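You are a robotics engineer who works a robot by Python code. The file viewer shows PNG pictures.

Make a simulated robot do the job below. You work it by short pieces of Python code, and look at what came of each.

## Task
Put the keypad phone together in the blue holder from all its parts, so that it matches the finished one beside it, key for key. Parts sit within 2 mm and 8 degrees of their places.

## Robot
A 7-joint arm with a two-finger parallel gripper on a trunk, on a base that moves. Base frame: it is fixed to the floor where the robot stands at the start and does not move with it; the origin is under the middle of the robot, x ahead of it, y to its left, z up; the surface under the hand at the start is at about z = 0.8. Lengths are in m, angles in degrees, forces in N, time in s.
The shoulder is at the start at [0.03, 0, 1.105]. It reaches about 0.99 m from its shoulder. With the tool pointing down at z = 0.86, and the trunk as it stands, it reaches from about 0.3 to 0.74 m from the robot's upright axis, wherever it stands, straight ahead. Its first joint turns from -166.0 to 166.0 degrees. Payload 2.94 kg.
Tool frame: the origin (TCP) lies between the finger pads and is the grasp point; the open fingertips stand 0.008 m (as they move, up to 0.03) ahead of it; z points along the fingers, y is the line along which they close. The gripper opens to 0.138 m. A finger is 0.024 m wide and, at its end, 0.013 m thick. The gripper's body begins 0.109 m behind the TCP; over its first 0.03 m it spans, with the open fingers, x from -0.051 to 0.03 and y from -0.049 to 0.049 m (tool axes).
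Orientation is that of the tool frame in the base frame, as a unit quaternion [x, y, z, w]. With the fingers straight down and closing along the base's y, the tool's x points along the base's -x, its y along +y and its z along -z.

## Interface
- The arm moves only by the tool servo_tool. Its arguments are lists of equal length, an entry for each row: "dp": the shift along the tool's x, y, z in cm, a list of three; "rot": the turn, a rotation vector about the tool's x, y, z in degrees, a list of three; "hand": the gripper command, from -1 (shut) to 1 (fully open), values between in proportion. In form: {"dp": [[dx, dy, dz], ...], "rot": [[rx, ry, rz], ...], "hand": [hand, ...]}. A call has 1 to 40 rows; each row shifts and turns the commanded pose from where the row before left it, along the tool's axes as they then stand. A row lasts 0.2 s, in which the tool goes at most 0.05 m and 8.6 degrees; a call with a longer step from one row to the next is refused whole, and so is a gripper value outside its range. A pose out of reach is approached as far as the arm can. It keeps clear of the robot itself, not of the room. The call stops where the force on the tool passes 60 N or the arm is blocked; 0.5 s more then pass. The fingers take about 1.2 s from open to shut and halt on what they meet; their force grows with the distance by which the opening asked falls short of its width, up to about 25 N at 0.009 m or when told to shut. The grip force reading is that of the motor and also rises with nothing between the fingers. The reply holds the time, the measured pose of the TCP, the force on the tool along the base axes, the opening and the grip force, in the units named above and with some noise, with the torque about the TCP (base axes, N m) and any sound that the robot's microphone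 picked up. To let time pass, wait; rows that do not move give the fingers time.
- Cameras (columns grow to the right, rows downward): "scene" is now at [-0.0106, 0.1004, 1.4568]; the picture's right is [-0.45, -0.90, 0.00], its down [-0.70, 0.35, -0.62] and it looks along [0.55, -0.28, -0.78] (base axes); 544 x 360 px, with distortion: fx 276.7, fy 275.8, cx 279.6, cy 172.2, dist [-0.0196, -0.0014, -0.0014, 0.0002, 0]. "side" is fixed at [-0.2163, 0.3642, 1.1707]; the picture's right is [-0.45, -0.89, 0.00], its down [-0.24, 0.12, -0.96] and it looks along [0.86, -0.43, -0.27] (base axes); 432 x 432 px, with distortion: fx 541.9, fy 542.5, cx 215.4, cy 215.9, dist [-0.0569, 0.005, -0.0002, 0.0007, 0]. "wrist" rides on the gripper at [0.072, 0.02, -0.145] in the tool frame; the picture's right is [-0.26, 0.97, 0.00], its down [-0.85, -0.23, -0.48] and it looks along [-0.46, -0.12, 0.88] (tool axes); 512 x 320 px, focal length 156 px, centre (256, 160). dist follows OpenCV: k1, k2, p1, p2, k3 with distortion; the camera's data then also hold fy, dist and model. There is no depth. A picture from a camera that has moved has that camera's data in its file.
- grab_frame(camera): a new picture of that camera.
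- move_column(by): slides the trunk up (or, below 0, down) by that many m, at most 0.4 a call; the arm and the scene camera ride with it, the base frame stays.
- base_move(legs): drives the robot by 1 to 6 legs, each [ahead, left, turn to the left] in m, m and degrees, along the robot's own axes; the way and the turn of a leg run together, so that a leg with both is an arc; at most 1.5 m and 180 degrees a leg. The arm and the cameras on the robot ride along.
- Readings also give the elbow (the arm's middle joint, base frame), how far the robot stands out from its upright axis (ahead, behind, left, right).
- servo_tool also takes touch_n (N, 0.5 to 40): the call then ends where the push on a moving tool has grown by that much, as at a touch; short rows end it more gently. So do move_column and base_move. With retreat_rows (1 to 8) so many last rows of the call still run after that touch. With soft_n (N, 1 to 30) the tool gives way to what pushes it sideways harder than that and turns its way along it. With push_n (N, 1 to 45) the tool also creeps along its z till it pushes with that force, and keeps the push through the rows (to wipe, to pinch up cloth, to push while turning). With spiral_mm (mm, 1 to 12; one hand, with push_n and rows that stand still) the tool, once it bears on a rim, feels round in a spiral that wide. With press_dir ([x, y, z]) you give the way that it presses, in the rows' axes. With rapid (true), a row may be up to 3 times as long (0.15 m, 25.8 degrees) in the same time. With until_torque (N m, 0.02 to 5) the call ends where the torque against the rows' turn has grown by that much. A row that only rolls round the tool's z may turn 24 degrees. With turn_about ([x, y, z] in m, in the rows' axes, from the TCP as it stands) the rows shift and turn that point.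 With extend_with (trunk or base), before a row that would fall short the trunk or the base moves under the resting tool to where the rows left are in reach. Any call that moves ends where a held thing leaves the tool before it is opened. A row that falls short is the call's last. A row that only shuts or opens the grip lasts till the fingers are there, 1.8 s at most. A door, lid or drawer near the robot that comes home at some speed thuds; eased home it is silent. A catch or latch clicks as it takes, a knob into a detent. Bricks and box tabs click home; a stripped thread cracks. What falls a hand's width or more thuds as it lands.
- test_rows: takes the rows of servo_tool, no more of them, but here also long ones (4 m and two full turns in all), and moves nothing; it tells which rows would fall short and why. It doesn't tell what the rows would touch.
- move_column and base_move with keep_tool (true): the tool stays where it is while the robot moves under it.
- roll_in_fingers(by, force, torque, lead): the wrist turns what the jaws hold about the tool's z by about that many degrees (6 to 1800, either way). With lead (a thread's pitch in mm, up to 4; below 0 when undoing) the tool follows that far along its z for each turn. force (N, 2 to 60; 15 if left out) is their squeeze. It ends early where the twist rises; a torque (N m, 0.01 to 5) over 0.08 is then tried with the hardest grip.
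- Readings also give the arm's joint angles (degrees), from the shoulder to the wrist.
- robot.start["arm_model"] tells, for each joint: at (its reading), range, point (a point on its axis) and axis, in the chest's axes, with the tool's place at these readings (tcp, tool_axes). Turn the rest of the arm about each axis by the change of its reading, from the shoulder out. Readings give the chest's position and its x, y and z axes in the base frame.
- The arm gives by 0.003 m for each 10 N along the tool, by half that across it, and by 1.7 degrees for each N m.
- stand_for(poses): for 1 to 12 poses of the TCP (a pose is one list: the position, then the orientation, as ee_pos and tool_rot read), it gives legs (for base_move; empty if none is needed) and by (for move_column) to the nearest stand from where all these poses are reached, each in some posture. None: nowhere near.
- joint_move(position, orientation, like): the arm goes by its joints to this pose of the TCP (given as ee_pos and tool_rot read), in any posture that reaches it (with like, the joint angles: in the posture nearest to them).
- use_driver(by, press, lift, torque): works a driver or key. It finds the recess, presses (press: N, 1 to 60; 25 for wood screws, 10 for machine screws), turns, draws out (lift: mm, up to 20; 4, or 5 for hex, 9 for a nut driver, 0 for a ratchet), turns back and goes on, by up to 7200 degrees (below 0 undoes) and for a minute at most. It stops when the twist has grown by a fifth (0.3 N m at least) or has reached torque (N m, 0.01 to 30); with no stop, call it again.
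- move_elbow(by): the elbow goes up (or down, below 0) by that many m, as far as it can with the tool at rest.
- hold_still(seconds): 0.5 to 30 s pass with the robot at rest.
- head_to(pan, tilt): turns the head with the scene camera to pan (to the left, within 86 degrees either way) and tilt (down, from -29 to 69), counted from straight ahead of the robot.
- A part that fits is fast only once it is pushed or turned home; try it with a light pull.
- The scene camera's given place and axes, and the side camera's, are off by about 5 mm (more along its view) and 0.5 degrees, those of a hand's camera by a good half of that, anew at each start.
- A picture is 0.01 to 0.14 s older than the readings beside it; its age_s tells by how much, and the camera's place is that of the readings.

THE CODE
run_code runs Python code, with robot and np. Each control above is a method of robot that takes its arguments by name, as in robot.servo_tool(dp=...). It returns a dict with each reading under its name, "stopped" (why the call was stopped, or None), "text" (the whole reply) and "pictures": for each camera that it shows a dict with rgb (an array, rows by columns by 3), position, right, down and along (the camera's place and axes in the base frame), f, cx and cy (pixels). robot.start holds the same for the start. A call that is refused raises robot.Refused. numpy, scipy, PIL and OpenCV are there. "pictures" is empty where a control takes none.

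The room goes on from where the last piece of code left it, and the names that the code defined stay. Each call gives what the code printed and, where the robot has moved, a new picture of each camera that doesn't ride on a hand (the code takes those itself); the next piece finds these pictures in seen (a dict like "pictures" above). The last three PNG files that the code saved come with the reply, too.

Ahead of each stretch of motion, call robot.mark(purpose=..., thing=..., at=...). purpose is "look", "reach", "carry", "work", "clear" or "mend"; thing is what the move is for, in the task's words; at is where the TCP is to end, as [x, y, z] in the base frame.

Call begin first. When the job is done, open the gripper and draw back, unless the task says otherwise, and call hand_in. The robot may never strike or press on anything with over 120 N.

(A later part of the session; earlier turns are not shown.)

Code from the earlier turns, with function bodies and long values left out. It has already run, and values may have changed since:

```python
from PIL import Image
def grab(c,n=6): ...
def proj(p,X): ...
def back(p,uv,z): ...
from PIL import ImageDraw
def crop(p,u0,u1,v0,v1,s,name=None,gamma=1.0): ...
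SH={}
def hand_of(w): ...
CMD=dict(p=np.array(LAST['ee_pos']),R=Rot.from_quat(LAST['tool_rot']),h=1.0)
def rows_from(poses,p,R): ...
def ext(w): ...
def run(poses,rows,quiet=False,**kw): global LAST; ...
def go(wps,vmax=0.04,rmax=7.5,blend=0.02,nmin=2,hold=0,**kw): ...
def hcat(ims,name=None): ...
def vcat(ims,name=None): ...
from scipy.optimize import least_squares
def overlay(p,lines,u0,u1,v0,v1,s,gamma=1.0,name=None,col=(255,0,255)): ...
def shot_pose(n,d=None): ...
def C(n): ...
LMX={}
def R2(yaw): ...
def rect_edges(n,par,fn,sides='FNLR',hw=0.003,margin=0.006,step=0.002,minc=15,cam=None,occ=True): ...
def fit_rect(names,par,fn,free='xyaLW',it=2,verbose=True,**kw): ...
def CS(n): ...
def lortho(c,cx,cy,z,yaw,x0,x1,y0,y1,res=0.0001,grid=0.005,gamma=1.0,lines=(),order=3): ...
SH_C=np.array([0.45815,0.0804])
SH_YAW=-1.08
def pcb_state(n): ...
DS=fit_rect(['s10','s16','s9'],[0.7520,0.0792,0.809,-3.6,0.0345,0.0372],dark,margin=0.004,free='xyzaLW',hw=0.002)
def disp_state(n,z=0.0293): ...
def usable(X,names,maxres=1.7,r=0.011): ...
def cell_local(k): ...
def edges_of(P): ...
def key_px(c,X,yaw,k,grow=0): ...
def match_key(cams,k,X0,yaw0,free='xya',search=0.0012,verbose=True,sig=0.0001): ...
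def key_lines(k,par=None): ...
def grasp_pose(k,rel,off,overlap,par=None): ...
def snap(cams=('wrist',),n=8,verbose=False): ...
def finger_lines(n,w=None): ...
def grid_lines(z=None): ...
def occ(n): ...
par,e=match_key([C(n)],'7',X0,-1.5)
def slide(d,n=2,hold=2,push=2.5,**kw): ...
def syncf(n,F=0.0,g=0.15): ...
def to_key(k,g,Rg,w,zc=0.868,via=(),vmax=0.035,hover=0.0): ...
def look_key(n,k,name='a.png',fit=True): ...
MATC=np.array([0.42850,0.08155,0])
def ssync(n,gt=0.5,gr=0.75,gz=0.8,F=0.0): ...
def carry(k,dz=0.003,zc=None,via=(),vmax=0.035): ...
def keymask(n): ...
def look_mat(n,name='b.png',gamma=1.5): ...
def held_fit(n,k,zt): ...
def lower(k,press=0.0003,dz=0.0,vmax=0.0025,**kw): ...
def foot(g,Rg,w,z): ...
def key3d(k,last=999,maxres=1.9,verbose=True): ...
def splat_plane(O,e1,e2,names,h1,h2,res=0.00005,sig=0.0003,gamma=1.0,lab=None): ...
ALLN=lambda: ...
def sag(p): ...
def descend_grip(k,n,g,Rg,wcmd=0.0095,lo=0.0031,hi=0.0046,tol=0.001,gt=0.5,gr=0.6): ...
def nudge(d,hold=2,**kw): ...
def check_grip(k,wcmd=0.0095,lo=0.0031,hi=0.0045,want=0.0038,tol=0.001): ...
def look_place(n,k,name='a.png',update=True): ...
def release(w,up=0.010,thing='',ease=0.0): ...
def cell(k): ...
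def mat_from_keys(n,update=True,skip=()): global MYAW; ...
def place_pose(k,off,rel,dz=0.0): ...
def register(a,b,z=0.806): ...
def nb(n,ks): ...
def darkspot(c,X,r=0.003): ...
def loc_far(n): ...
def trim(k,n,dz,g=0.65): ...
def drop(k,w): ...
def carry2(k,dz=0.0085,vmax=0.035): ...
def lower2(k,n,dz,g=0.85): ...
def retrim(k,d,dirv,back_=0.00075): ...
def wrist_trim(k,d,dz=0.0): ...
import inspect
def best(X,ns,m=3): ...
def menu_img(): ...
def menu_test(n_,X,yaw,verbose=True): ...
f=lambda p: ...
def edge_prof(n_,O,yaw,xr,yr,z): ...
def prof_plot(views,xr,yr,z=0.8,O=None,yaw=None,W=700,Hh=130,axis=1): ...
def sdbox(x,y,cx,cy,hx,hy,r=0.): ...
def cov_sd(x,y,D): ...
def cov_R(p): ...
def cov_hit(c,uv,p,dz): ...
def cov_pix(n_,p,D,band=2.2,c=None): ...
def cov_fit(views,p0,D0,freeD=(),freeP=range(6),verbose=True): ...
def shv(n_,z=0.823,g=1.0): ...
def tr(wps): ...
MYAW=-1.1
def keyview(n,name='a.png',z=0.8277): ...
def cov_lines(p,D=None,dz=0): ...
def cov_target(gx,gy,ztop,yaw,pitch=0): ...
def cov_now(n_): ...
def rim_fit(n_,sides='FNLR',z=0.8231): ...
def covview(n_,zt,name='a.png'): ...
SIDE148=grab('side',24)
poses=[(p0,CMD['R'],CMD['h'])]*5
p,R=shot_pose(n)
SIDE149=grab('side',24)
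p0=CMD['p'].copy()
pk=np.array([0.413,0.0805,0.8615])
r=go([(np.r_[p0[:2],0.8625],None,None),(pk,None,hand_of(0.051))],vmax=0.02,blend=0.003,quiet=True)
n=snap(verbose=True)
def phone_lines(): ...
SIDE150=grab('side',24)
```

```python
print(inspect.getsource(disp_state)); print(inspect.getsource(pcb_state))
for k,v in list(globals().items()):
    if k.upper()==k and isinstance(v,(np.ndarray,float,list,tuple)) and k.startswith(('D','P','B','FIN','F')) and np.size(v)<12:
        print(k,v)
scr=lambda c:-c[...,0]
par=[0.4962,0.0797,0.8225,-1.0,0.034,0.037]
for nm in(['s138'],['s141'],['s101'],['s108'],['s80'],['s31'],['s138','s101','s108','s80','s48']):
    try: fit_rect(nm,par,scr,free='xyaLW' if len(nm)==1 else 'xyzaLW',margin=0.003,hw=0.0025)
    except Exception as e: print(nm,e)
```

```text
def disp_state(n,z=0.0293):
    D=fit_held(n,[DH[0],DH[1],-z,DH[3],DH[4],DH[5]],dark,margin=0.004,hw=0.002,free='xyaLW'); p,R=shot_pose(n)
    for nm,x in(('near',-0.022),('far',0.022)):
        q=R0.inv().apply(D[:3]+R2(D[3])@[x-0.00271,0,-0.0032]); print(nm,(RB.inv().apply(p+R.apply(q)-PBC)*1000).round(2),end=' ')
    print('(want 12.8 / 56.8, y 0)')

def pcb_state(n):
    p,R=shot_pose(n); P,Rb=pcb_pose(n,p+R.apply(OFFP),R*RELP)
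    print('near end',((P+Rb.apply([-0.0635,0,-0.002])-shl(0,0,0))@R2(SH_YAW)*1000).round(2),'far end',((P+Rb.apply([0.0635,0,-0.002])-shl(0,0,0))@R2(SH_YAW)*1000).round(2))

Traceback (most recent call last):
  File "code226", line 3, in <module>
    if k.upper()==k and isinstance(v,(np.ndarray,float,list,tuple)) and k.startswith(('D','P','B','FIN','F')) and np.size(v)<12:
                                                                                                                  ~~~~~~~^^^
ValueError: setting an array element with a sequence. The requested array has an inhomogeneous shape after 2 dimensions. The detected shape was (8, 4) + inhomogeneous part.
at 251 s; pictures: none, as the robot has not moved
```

```python
for k,v in list(globals().items()):
    if k.upper()==k and isinstance(v,(np.ndarray,float)) and k.startswith(('D','P','B','FIN','F','O')) and np.size(v)<12: print(k,v)
scr=lambda c:-c[...,0]
par=[0.4962,0.0797,0.8225,-1.0,0.034,0.037]
for nm in(['s138'],['s141'],['s101'],['s108'],['s80'],['s48'],['s138','s101','s108','s80','s48','s141']):
    try: fit_rect(nm,par,scr,free='xyaLW' if len(nm)==1 else 'xyzaLW',margin=0.003,hw=0.0025)
    except Exception as e: print(nm,e)
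hcat([lortho(C(n_),SH_C[0],SH_C[1],0.8225,SH_YAW,0.0,0.072,-0.036,0.036,res=0.00015,grid=0.01,gamma=1.6) for n_ in('s138','s80','s108')]).save('a.png')
hcat([lortho(C(n_),SH_C[0],SH_C[1],0.8225,SH_YAW,0.0,0.072,-0.036,0.036,res=0.00015,grid=0.01,gamma=1.6) for n_ in('s141','s60','s101')]).save('b.png')
```

```text
BP [ 0.75166522  0.14756515  0.8115     -1.12460179  0.05388338  0.03479289]
BP2 [ 0.75036027  0.14843138  0.8115     -0.83154572  0.05363499  0.03469703]
BP3 [ 0.82528435  0.14690309  0.8115     -0.77599146  0.05363499  0.03456449]
B12 [ 0.43554091  0.08078345  0.83015678 -1.40737803  0.053       0.03574217]
B10 [ 0.75194503  0.1509954   0.80499054 -0.98751448  0.05543761  0.03583858]
PB [0.6330261  0.09417436 0.8079     2.30476823 0.12705544 0.05300084]
P23 [0.63297024 0.09422524 0.8083777 ]
OFFP [0.00049508 0.00022238 0.02768216]
P24 [0.45708175 0.0798022  0.83131169]
P27 [0.45817535 0.08066359 0.81972747]
DS [ 0.75217662  0.07932516  0.80916045 -4.06466595  0.03471353  0.03762551]
DO [ 0.7494679   0.07950591  0.80916045 -3.82359396  0.0439529   0.041637  ]
DO1 [ 0.74956107  0.07950219  0.80916045 -3.83975002  0.04406947  0.04164141]
PBC [0.45780712 0.08069972 0.8199    ]
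DH [-0.00559181 -0.00018396 -0.0301602  -0.12864055  0.03471353  0.03762551]
OFFD [ 0.0087 -0.0001  0.0291]
DT [0.49297134 0.08013519 0.81972747]
P34 [0.45780712 0.08069972 0.81998743]
OFFM [0.01255 0.      0.0293 ]
PX 0.012585
PY 0.017
O [0.40801316 0.06493319 0.825     ]
rect ['s138'] c [496.3   79.65 822.5 ] yaw -0.43 LW [34.97 37.97] n {'F': 16, 'N': 16, 'L': 15, 'R': 15} mad 0.1
rect ['s141'] c [495.41  79.57 822.5 ] yaw -0.03 LW [34.81 37.7 ] n {'F': 16, 'N': 16, 'L': 15, 'R': 15} mad 0.08
rect ['s101'] c [495.46  79.43 822.5 ] yaw 0.33 LW [34.75 37.38] n {'F': 16, 'N': 11, 'L': 15, 'R': 15} mad 0.07
rect ['s108'] c [496.84  80.08 822.5 ] yaw 0.05 LW [34.62 37.84] n {'F': 16, 'N': 16, 'L': 15, 'R': 15} mad 0.08
rect ['s80'] c [495.66  78.6  822.5 ] yaw -0.59 LW [35.2  37.95] n {'F': 16, 'N': 16, 'L': 15, 'R': 15} mad 0.06
rect ['s48'] c [495.73  79.81 822.5 ] yaw -0.57 LW [35.09 37.96] n {'F': 16, 'N': 16, 'L': 15, 'R': 15} mad 0.05
rect ['s138', 's101', 's108', 's80', 's48', 's141'] c [495.62  79.63 823.62] yaw -0.26 LW [34.69 37.63] n {'F': 96, 'N': 90, 'L': 90, 'R': 90} mad 0.22
at 251 s; pictures: a.png, b.png
```

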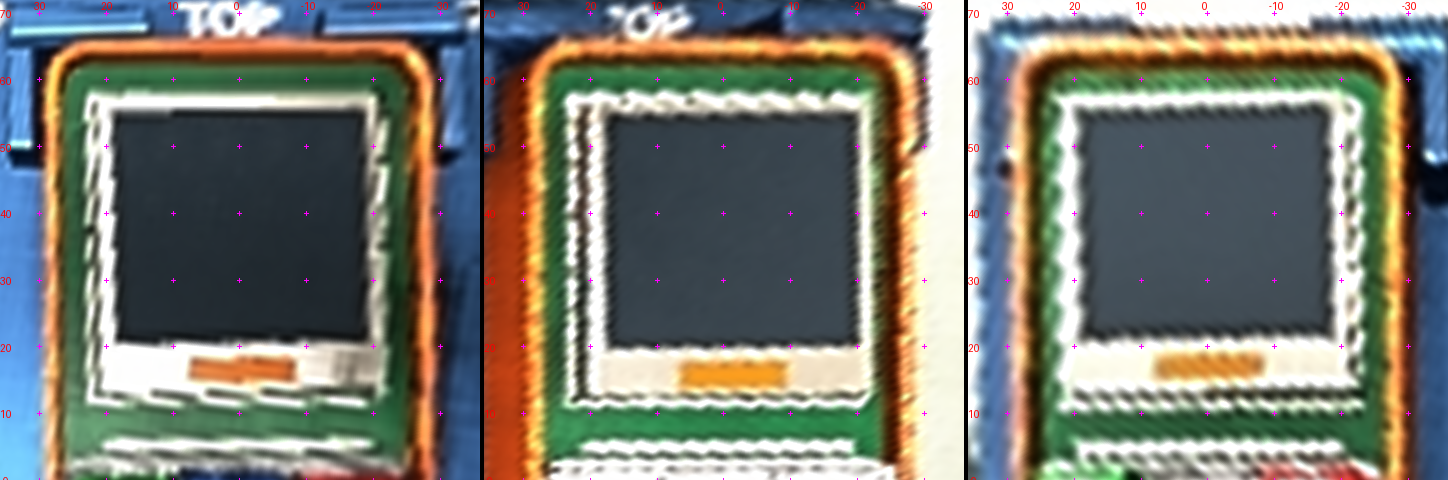

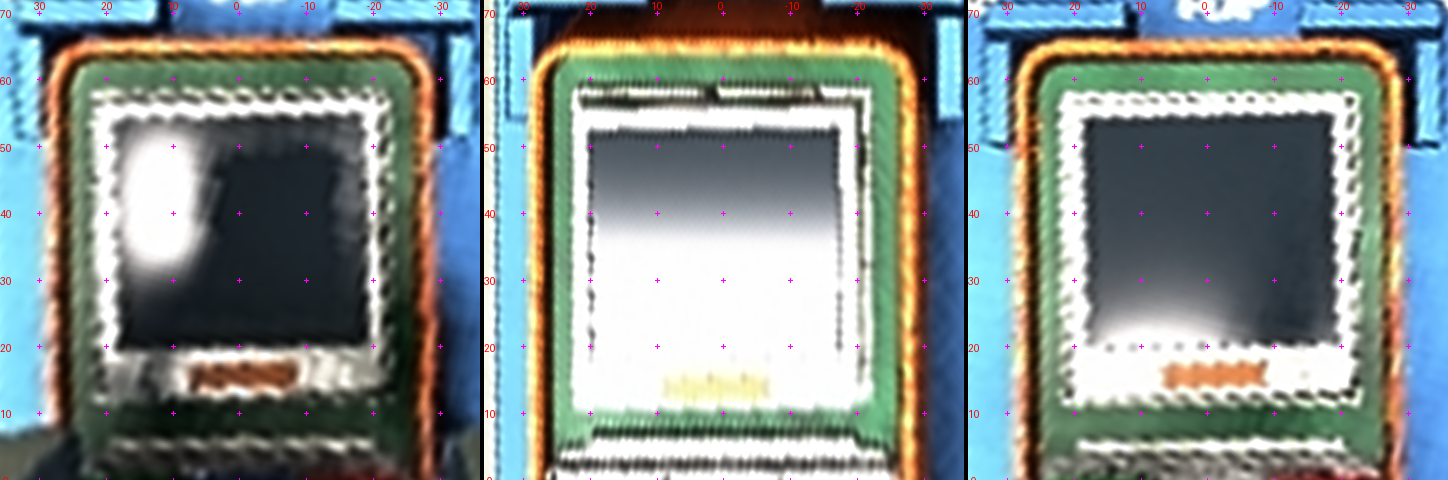

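```python
par=np.array([0.4958,0.0797,0.8235,-0.3,0.0348,0.0378]); EV={}
for i in range(30,146):
    n_=f's{i}'
    if n_ not in SH: continue
    try: E=rect_edges(n_,par,scr,margin=0.003,hw=0.002,minc=25)
    except Exception as e: continue
    if len(E)>=20:
        O=np.array([e[1] for e in E]); D=np.array([e[2] for e in E]); X=O+D*((par[2]-O[:,2])/D[:,2])[:,None]; Q=(X-par[:3])@R2(par[3])*1000
        sl=(O[0]-par[:3]); sl=sl[:2]/sl[2]; sd_=np.array([e[0] for e in E])
        m=lambda s,ax:(np.median(Q[sd_==s,ax]) if (sd_==s).sum()>3 else np.nan)
        EV[n_]=(E,sl); print(n_,sl.round(2),'F %.2f N %.2f L %.2f R %.2f'%(m('F',0),m('N',0),m('L',1),m('R',1)),len(E),'px',round(float(np.linalg.norm(back(C(n_),proj(C(n_),par[:3])+[0,1],par[2])-par[:3]))*1000,2))
```

```text
s30 [-0.43  0.13] F 18.60 N -16.97 L 18.57 R -19.58 62 px 1.32
s31 [-0.43  0.14] F 18.39 N -16.93 L 19.44 R -18.30 62 px 1.31
s32 [-0.44  0.14] F 18.29 N -17.02 L 19.40 R -18.33 62 px 1.31
s33 [-0.44  0.13] F 17.34 N -17.94 L 19.03 R -18.70 62 px 1.31
s34 [-0.45  0.13] F 16.88 N -17.74 L 19.14 R -18.62 62 px 1.32
s37 [-0.82  0.15] F 17.19 N -17.42 L nan R -18.76 48 px 1.84
s38 [-0.84  0.15] F 17.24 N -17.39 L nan R -18.71 47 px 1.84
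s39 [-0.84  0.15] F 17.02 N -17.32 L nan R -18.66 47 px 1.83
s40 [-0.84  0.15] F 16.94 N -17.43 L nan R -18.66 47 px 1.83
s41 [-0.84  0.15] F 16.97 N -17.40 L nan R -18.64 47 px 1.83
s42 [-0.52  0.55] F 16.98 N nan L 19.26 R nan 25 px 0.58
s43 [-0.54  0.57] F 16.98 N nan L 19.27 R nan 23 px 0.54
s44 [-0.54  0.57] F 17.02 N nan L 19.20 R nan 23 px 0.54
s45 [-0.58 -0.26] F 17.30 N -17.18 L 19.59 R -18.11 62 px 1.35
s46 [-0.58 -0.25] F 17.37 N -17.22 L 20.10 R -17.58 62 px 1.33
s47 [-0.59 -0.25] F 17.32 N -17.30 L 20.09 R -17.57 62 px 1.33
s48 [-0.25  0.62] F 17.12 N -17.75 L 19.62 R -18.13 62 px 1.23
s49 [-0.24  0.63] F 17.05 N -17.81 L 19.71 R -18.03 62 px 1.24
s52 [-0.67  0.8 ] F nan N -17.68 L 19.21 R -18.40 37 px 1.7
s53 [-0.66  0.79] F nan N -17.66 L 19.10 R -18.55 37 px 1.71
s56 [ 0.79 -0.35] F 15.96 N nan L 19.88 R -17.58 39 px 1.05
s57 [ 0.81 -0.38] F 15.92 N nan L 19.88 R -17.60 35 px 1.02
s58 [ 0.81 -0.38] F 15.95 N nan L 19.86 R -17.77 39 px 1.02
s59 [ 0.82 -0.38] F 15.96 N nan L 20.11 R -17.91 40 px 1.01
s60 [ 0.82 -0.38] F 15.95 N nan L 20.13 R -17.90 41 px 1.01
s66 [-0.96  0.23] F 17.15 N -17.10 L nan R -18.63 20 px 2.07
s67 [-0.97  0.24] F 17.13 N -17.17 L nan R -18.57 21 px 2.06
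s68 [-0.98  0.24] F 16.91 N -17.32 L nan R -18.49 21 px 2.06
s75 [1.09 0.18] F 16.23 N -18.67 L nan R -19.11 39 px 0.7
s76 [1.1  0.18] F 16.21 N -18.74 L nan R -19.15 37 px 0.69
s79 [-0.18  0.86] F 17.11 N -17.81 L 18.65 R -18.96 62 px 1.24
s80 [-0.19  0.9 ] F 17.19 N -17.83 L 18.68 R -19.06 62 px 1.2
s81 [-0.2  0.9] F 17.17 N -17.79 L 18.71 R -19.04 62 px 1.2
s90 [ 0.12 -0.22] F 17.15 N -17.07 L 18.53 R -18.94 62 px 1.06
s91 [ 0.13 -0.22] F 17.21 N -17.04 L 18.45 R -19.09 62 px 1.05
s94 [ 0.19 -0.23] F 17.16 N -17.23 L 18.90 R -18.40 62 px 1.13
s95 [ 0.2  -0.22] F 17.14 N -17.22 L 18.90 R -18.50 62 px 1.12
s96 [ 0.19 -0.22] F 16.99 N -17.26 L 18.72 R -18.70 62 px 1.11
s99 [-0.   -0.12] F 17.15 N -17.31 L 18.72 R -18.52 53 px 0.93
s100 [-0.   -0.11] F 17.23 N -17.24 L 18.58 R -18.58 54 px 0.91
s101 [-0.01 -0.12] F 16.93 N -17.43 L 18.22 R -18.98 53 px 0.91
s102 [-0.01 -0.12] F 16.96 N -17.44 L 18.21 R -18.98 53 px 0.91
s106 [-0.64 -0.37] F 17.59 N -16.85 L 18.98 R -18.61 62 px 1.52
s107 [-0.64 -0.37] F 17.61 N -16.83 L 18.78 R -18.77 62 px 1.51
s108 [-0.64 -0.38] F 17.62 N -16.80 L 18.76 R -18.83 62 px 1.51
s109 [-0.65 -0.38] F 17.69 N -16.79 L 18.78 R -18.89 62 px 1.51
s110 [-0.64 -0.38] F 17.78 N -16.68 L 18.86 R -18.81 62 px 1.51
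s111 [-0.64 -0.38] F 17.71 N -16.79 L 18.89 R -18.85 62 px 1.51
s112 [-0.09  0.3 ] F 17.20 N -17.42 L 18.28 R nan 31 px 0.56
s113 [-0.09  0.33] F 17.16 N -17.41 L 18.31 R nan 28 px 0.51
s114 [-0.1   0.33] F 17.07 N -17.48 L 18.34 R nan 29 px 0.52
s115 [-0.42 -0.38] F 17.59 N -17.05 L nan R -18.78 39 px 1.44
s116 [-0.44 -0.39] F 17.67 N -16.98 L nan R -18.74 41 px 1.43
s117 [-0.43 -0.4 ] F 17.67 N -16.92 L nan R -18.79 39 px 1.44
s118 [-0.44 -0.39] F 17.54 N -17.06 L nan R -18.79 41 px 1.43
s119 [-0.43 -0.39] F 17.56 N -16.99 L nan R -18.73 40 px 1.43
s120 [-0.43 -0.39] F 17.53 N -17.09 L nan R -18.85 40 px 1.43
s121 [-0.43 -0.39] F 17.53 N -17.11 L nan R -18.89 40 px 1.43
s122 [-0.44 -0.39] F 17.43 N -17.06 L nan R -18.82 41 px 1.42
s123 [-0.43 -0.4 ] F 17.62 N -17.05 L nan R -18.82 39 px 1.44
s124 [-0.43 -0.39] F 17.47 N -17.09 L nan R -18.91 40 px 1.43
s125 [-0.43 -0.39] F 17.44 N -17.11 L nan R -18.89 39 px 1.43
s137 [-0.89  0.14] F nan N -16.61 L nan R -18.66 24 px 1.94
s138 [-0.2   0.12] F 17.71 N -17.07 L 18.96 R -18.86 62 px 1.03
s139 [ 0.19 -0.13] F 17.09 N -17.49 L 18.62 R -18.62 62 px 1.11
s140 [ 0.19 -0.13] F 17.15 N -17.54 L 18.37 R -19.04 62 px 1.1
s141 [ 0.18 -0.15] F 17.10 N -17.56 L 18.49 R -19.09 60 px 1.17
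s142 [ 0.32 -0.8 ] F 16.79 N -17.18 L 19.01 R -17.96 45 px 1.28
s143 [ 0.31 -0.81] F 16.88 N -17.15 L 18.85 R -18.19 45 px 1.28
s144 [-0.49  0.12] F 17.58 N nan L 18.51 R -19.27 35 px 1.5
s145 [-0.51  0.12] F 17.63 N nan L 18.55 R -18.93 41 px 1.46
at 251 s; pictures: none, as the robot has not moved
```

```python
def dv(n_,z=0.8241,g=2.0,res=0.00011):
    I=lortho(C(n_),SH_C[0],SH_C[1],z,SH_YAW,0.002,0.07,-0.031,0.031,res=res,grid=0.01,gamma=g); ImageDraw.Draw(I).text((30,20),n_+' '+str(EV[n_][1].round(2) if n_ in EV else ''),fill=(255,255,0)); return I
hcat([dv(n_) for n_ in('s76','s60','s143')]).save('a.png')
hcat([dv(n_) for n_ in('s80','s43','s113')]).save('b.png')
hcat([dv(n_) for n_ in('s27','s34','s46')]).save('c.png')
```

```text
at 251 s; pictures: a.png, b.png, c.png
```

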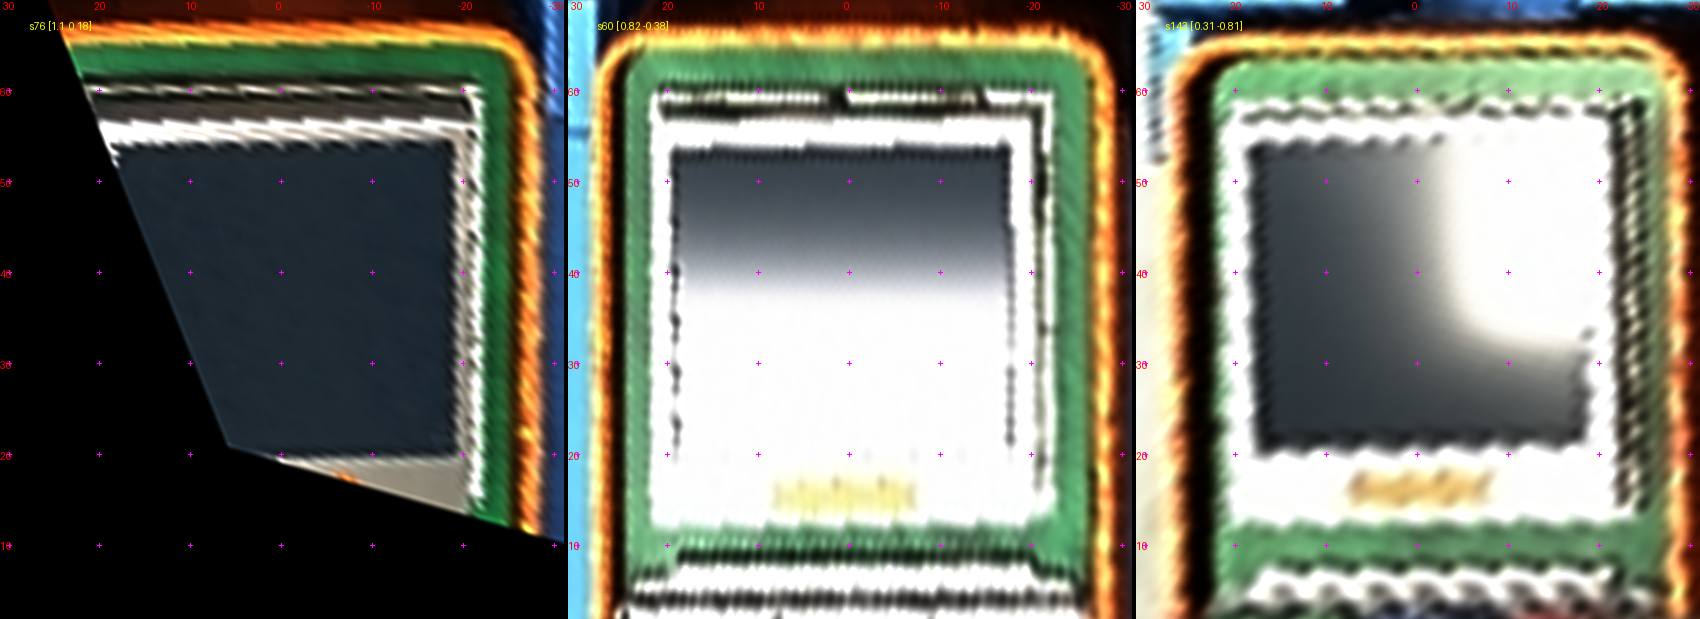

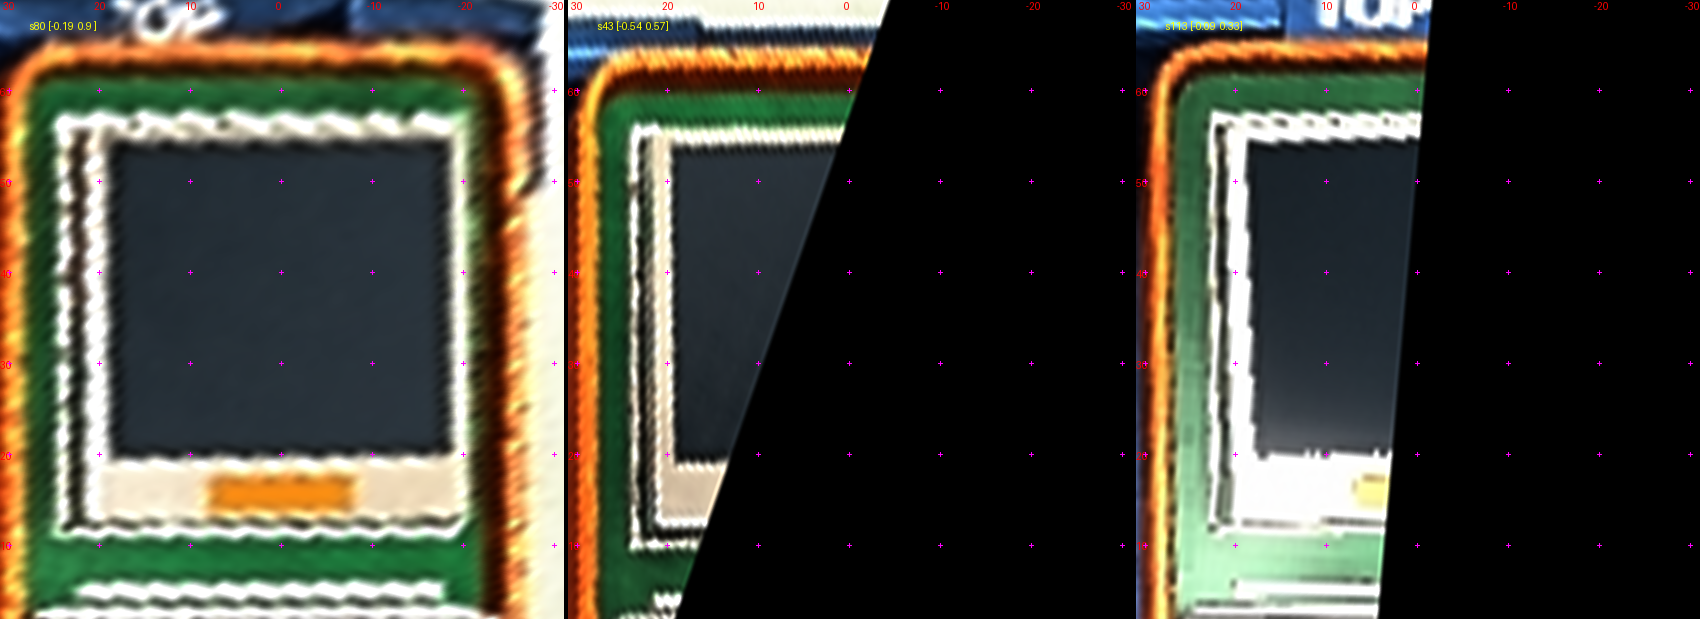

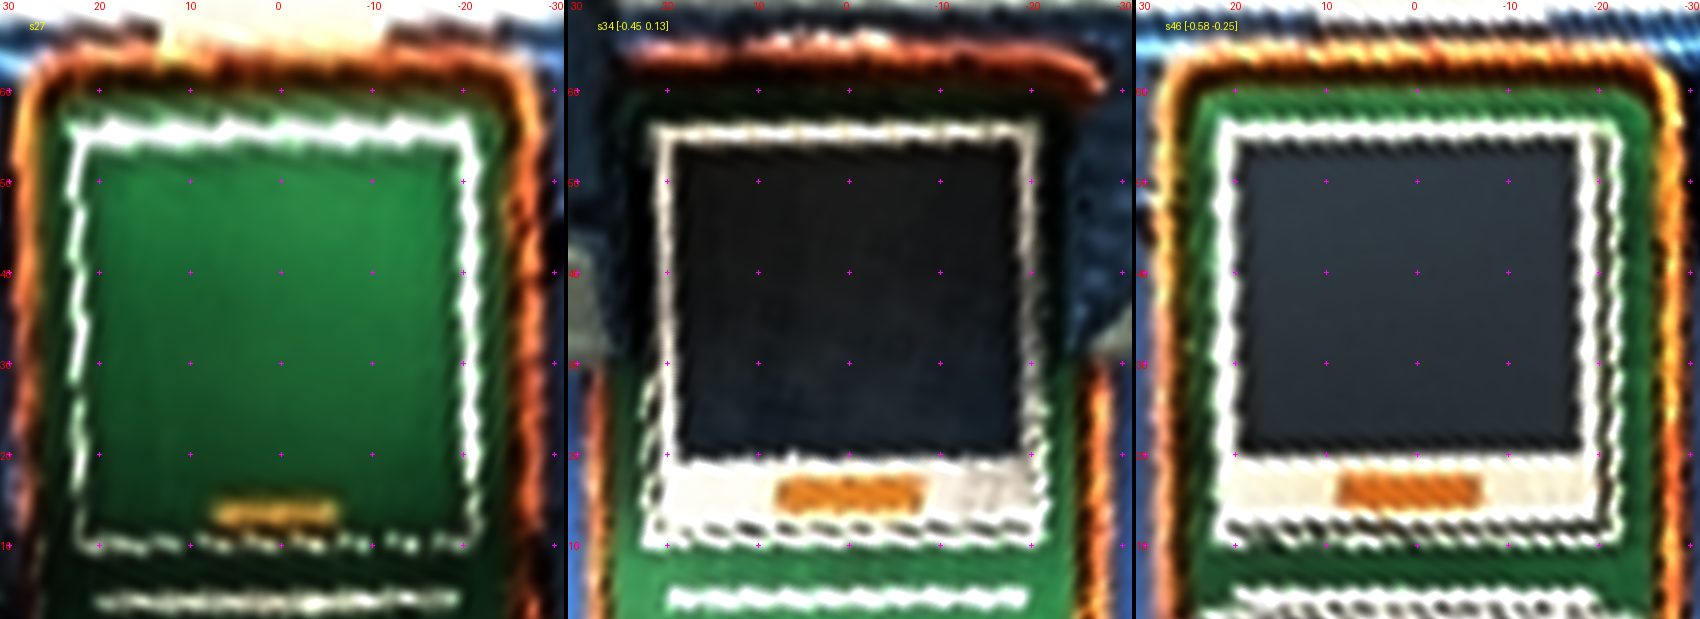

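```python
def scr_scan(par,rng,lab,fn=scr,minc=20):
    out={}
    for i in rng:
        n_=f's{i}'
        if n_ not in SH or 'wrist' not in SH[n_]: continue
        try: E=rect_edges(n_,par,fn,margin=0.003,hw=0.0025,minc=minc)
        except Exception as e: continue
        if len(E)>=20:
            O=np.array([e[1] for e in E]); D=np.array([e[2] for e in E]); X=O+D*((par[2]-O[:,2])/D[:,2])[:,None]; Q=(X-par[:3])@R2(par[3])*1000
            sl=(O[0]-par[:3]); sl=sl@R2(par[3]); sl=sl[:2]/sl[2]; sd_=np.array([e[0] for e in E])
            m=lambda s,ax:(np.median(Q[sd_==s,ax]) if (sd_==s).sum()>3 else np.nan)
            out[n_]=E; print(lab,n_,sl.round(2),'F %.2f N %.2f L %.2f R %.2f'%(m('F',0),m('N',0),m('L',1),m('R',1)),len(E),'px',round(float(np.linalg.norm(back(C(n_),proj(C(n_),par[:3])+[0,1],par[2])-par[:3]))*1000,2))
    return out
o=scr_scan(np.array(DS),range(0,30),'stand')
Xf=np.array([0.833,0.02,0.812]); us=sorted(usable(Xf,ALLN(),r=0.015),key=lambda t:t[1]); print([(a,round(float(b),2),(C(a)['position']*1000).round().astype(int).tolist()) for a,b in us])
hcat([lortho(C(a),0.833,0.055,0.812,-90,-0.075,0.075,-0.04,0.04,res=0.0002,grid=0.01,gamma=1.0) for a,b in us[:4]]).save('a.png')
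hcat([lortho(C(a),DS[0],DS[1],DS[2],DS[3],-0.035,0.03,-0.03,0.03,res=0.00012,grid=0.01,gamma=1.6) for a in('s28','s29','s23')]).save('b.png')
```

```text
stand s9 [-0.07 -0.07] F 17.90 N -16.62 L 18.63 R nan 33 px 0.57
stand s10 [-0.14 -0.04] F 17.34 N -17.23 L 18.84 R -18.80 62 px 0.92
stand s11 [-0.14 -0.03] F 17.28 N -17.17 L 18.77 R -18.88 62 px 0.91
stand s12 [-1.74 -0.5 ] F 16.59 N -17.15 L 18.73 R -18.82 62 px 2.36
stand s13 [-1.84 -0.52] F 16.61 N -17.31 L 18.83 R -18.72 62 px 2.33
stand s14 [-1.84 -0.53] F 16.82 N -17.15 L 18.98 R -18.72 62 px 2.34
stand s15 [-1.84 -0.53] F 16.79 N -17.15 L 18.81 R -18.71 62 px 2.34
stand s16 [-0.45 -1.19] F 17.20 N -17.56 L 18.85 R -18.79 62 px 0.8
stand s17 [-0.59 -1.23] F 15.21 N -19.23 L 18.09 R -19.12 62 px 0.71
stand s18 [-0.58 -1.23] F 15.79 N -18.74 L 18.39 R -19.05 62 px 0.71
stand s19 [-1.41 -0.44] F 17.06 N -17.15 L 18.98 R -18.71 62 px 2.06
stand s20 [-1.51 -0.47] F 16.86 N -17.26 L 19.04 R -18.63 62 px 2.04
stand s21 [-1.51 -0.47] F 16.85 N -17.17 L 18.91 R -18.74 62 px 2.02
stand s22 [-1.13  0.11] F nan N -16.98 L 18.83 R -18.98 38 px 2.23
stand s23 [-1.13  0.12] F nan N -16.45 L 19.11 R -18.70 38 px 2.22
stand s28 [-0.39  0.13] F 17.27 N -17.40 L 18.82 R -18.87 62 px 1.27
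stand s29 [-0.39  0.13] F 17.31 N -17.36 L 18.85 R -18.81 62 px 1.28
[('s11', 0.81, [728, 75, 981]), ('s65', 0.81, [787, 21, 975]), ('s10', 0.81, [728, 75, 982]), ('s64', 0.81, [786, 21, 975]), ('s63', 0.83, [790, 21, 980]), ('s104', 1.08, [756, 7, 974]), ('s105', 1.08, [756, 7, 974]), ('s103', 1.11, [755, 5, 979])]
at 251 s; pictures: a.png, b.png
```

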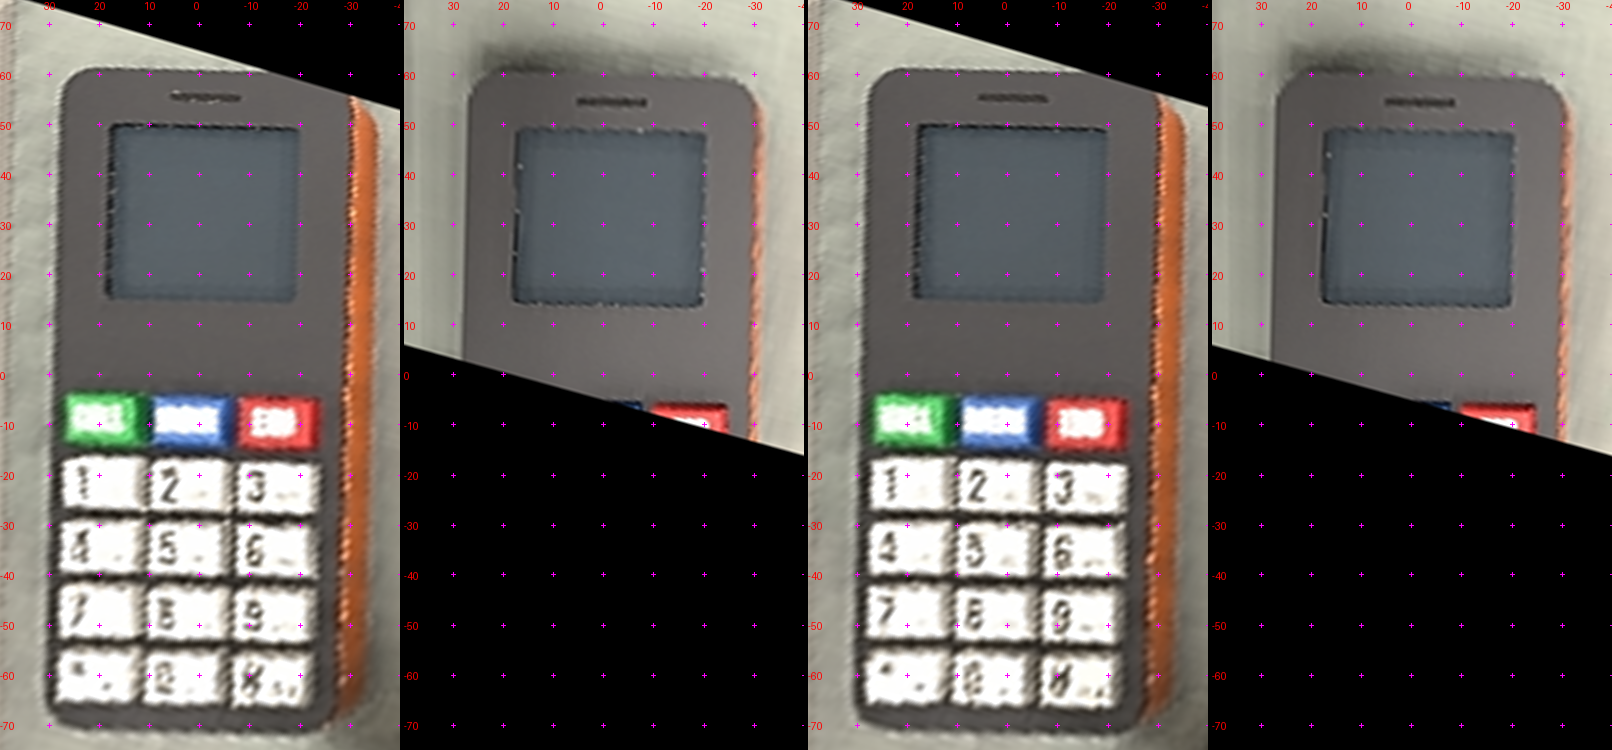

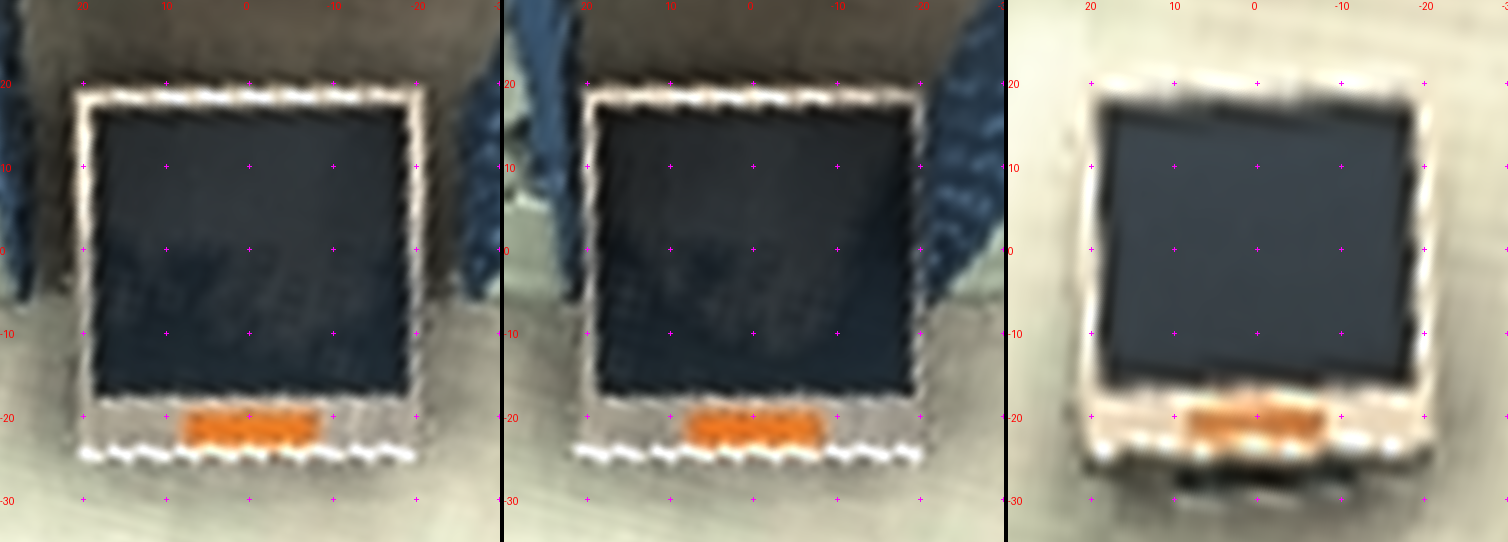

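```python
def strip(n_,xr,yr,z,axis,W=1300,Hh=46,O=None,yaw=None,sig=0.00012,gam=1.6,shift=0):
    e=edge_prof(n_,SH_C if O is None else O,SH_YAW if yaw is None else yaw,xr,yr,z)
    if e is None or len(e[0])<25: return None,None
    Q,val,cl=e; rr=xr if axis==0 else yr; t=np.linspace(rr[0],rr[1],W)+shift; w=np.exp(-0.5*((Q[:,axis][None]-t[:,None])/sig)**2)+1e-3*np.exp(-0.5*((Q[:,axis][None]-t[:,None])/(4*sig))**2)
    col=(w@val)/(w.sum(1)[:,None]+1e-12); sl=(cl[axis]-np.mean(rr))/cl[2]
    I=Image.fromarray(np.tile((255*(np.clip(col,0,255)/255)**gam).astype(np.uint8)[None],(Hh,1,1))); d=ImageDraw.Draw(I)
    for y in np.arange(np.ceil(rr[0]*1000),rr[1]*1000):
        u=(y/1000-rr[0])/(rr[1]-rr[0])*W; d.line([u,Hh-6,u,Hh],fill=(255,0,255)); d.text((u+1,Hh-16),f'{y:.0f}',fill=(255,0,255))
    d.text((2,2),f'{n_} {sl:.2f}',fill=(255,255,0)); return I,sl
def strips(views,xr,yr,z,axis,name,**kw):
    o=[strip(n_,xr,yr,z,axis,**kw) for n_ in views]; o=sorted([x for x in o if x[0] is not None],key=lambda t:t[1]); vcat([x[0] for x in o]).save(name)
strips(['s76','s60','s57','s143','s141','s139','s91','s101','s113','s80','s48','s138','s125','s43','s46','s108'],(0.050,0.071),(0.004,0.016),0.8241,0,'a.png')
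strips(['s60','s57','s143','s141','s91','s101','s113','s80','s48','s138','s43','s46','s108','s53'],(0.024,0.05),(0.014,0.034),0.8241,1,'b.png')
strips(['s76','s60','s57','s143','s141','s91','s101','s80','s48','s138','s46','s108','s125','s53'],(0.024,0.05),(-0.034,-0.014),0.8241,1,'c.png')
```

```text
at 251 s; pictures: a.png, b.png, c.png
```

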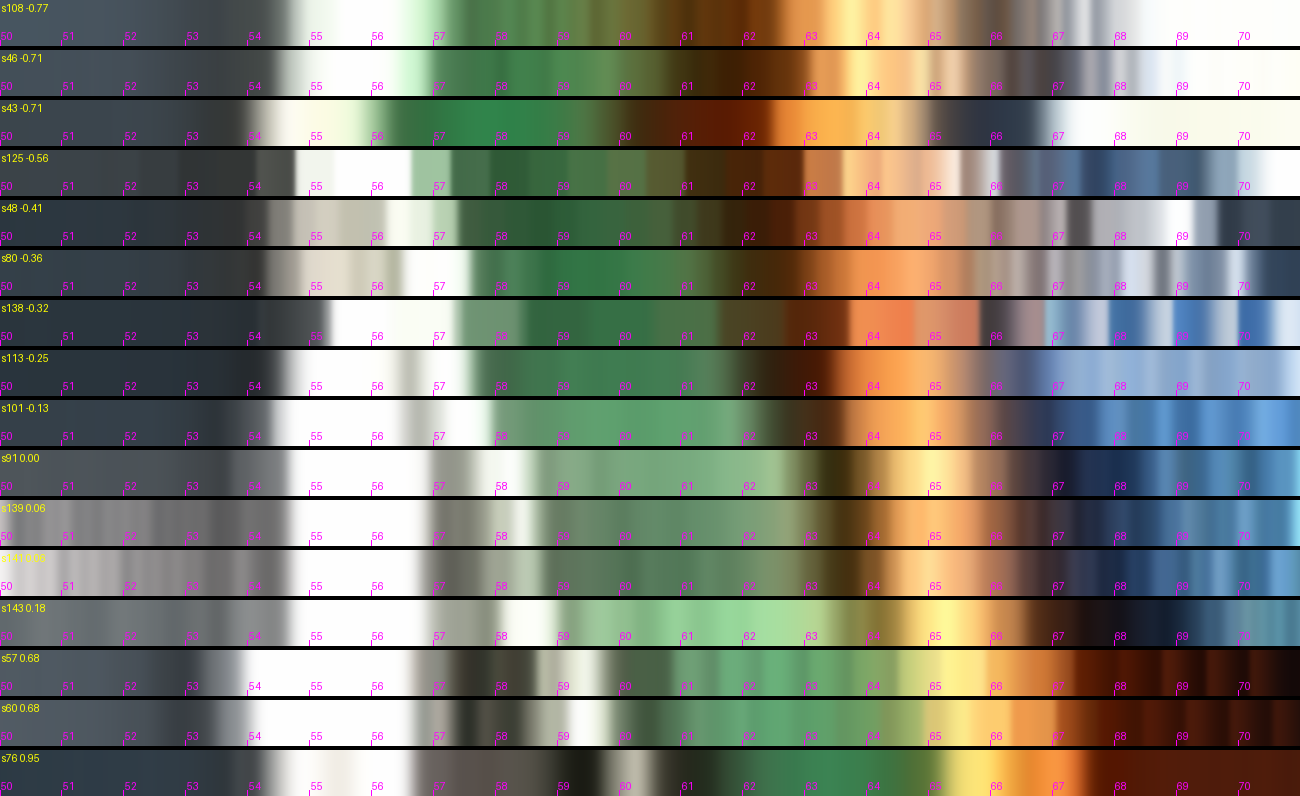

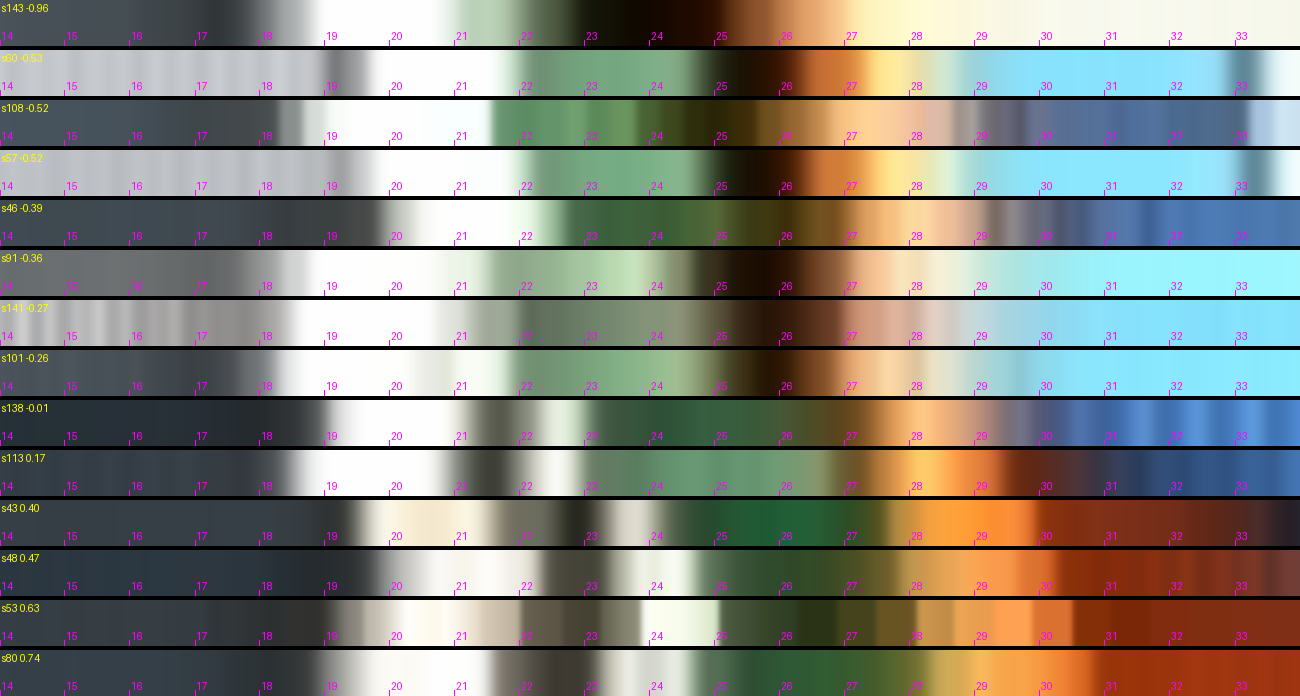

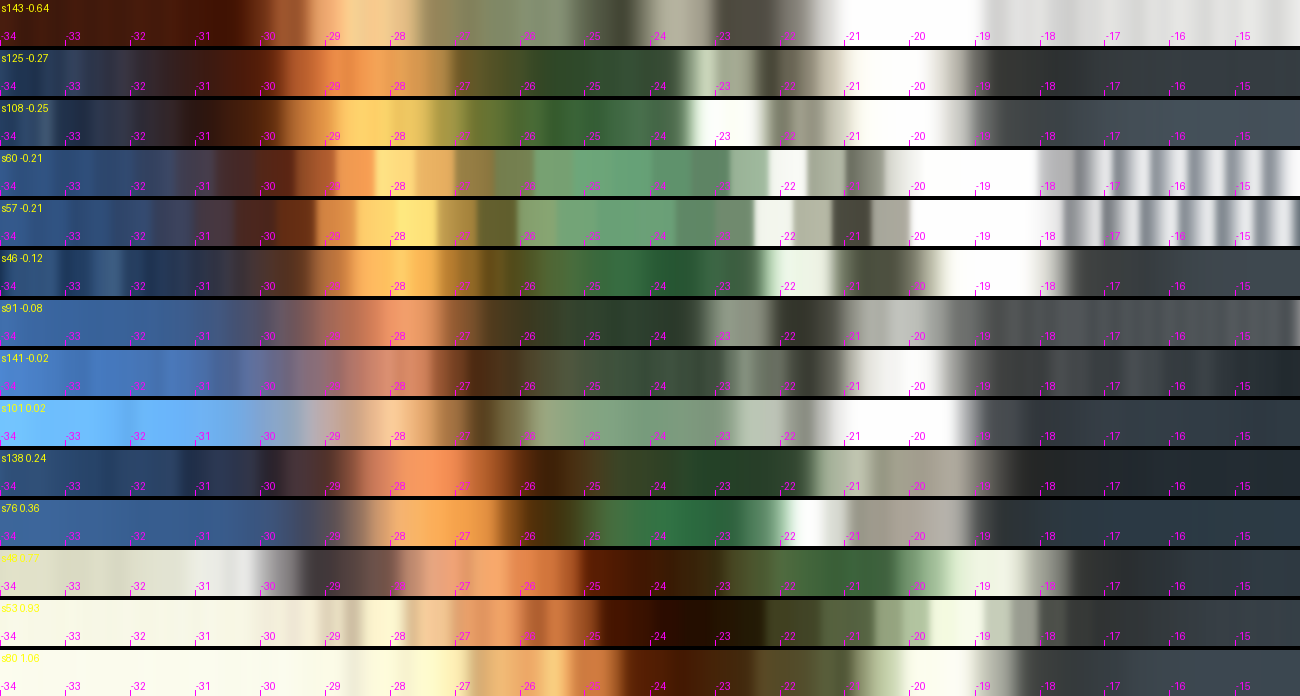

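```python
FK={k[2:]:np.array(v) for k,v in LMX.items() if k.startswith('xf')}
A=np.array([cell_local(k)[:2] for k in FK]); B=np.array([FK[k][:2] for k in FK])
s=least_squares(lambda p:((p[:2]+A@R2(p[2])[:2,:2].T)-B).ravel()*1000,[0.834,0.09,-91.]); FG=s.x; print(FG,np.abs(s.fun).max())
FO=FG[:2]+(R2(FG[2])@[0.0293,0,0])[:2]; FY=FG[2]; print(FO,FY)
cand=[]
for n_ in ALLN():
    try: e=edge_prof(n_,FO,FY,(0.024,0.05),(-0.045,-0.014),0.8127)
    except Exception: continue
    if e is not None and len(e[0])>60: cand.append((n_,len(e[0]),round(float((e[2][1]+0.03)/e[2][2]),2)))
print(sorted(cand,key=lambda t:t[2]))
vs=[c_[0] for c_ in sorted(cand,key=lambda t:t[2])]
vs=vs[::max(1,len(vs)//18)]
strips(vs,(0.024,0.05),(-0.05,-0.012),0.8127,1,'a.png',O=FO,yaw=FY,gam=0.9,sig=0.00015)
strips(vs,(0.024,0.05),(0.010,0.036),0.8127,1,'b.png',O=FO,yaw=FY,gam=0.8,sig=0.00015)
```

```text
[  0.83437323   0.08918175 -91.4643574 ] 4.163336342344337e-14
[0.83362447 0.05989132] -91.46435740402498
[('s69', 163, -2.06), ('s19', 390, -1.73), ('s75', 180, -0.88), ('s76', 179, -0.88), ('s35', 259, -0.7), ('s36', 250, -0.7), ('s10', 1361, -0.45), ('s11', 1378, -0.45), ('s103', 827, -0.29), ('s104', 876, -0.29), ('s105', 875, -0.29), ('s64', 1190, -0.1), ('s65', 1191, -0.1), ('s63', 1116, -0.08)]
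at 251 s; pictures: a.png, b.png
```

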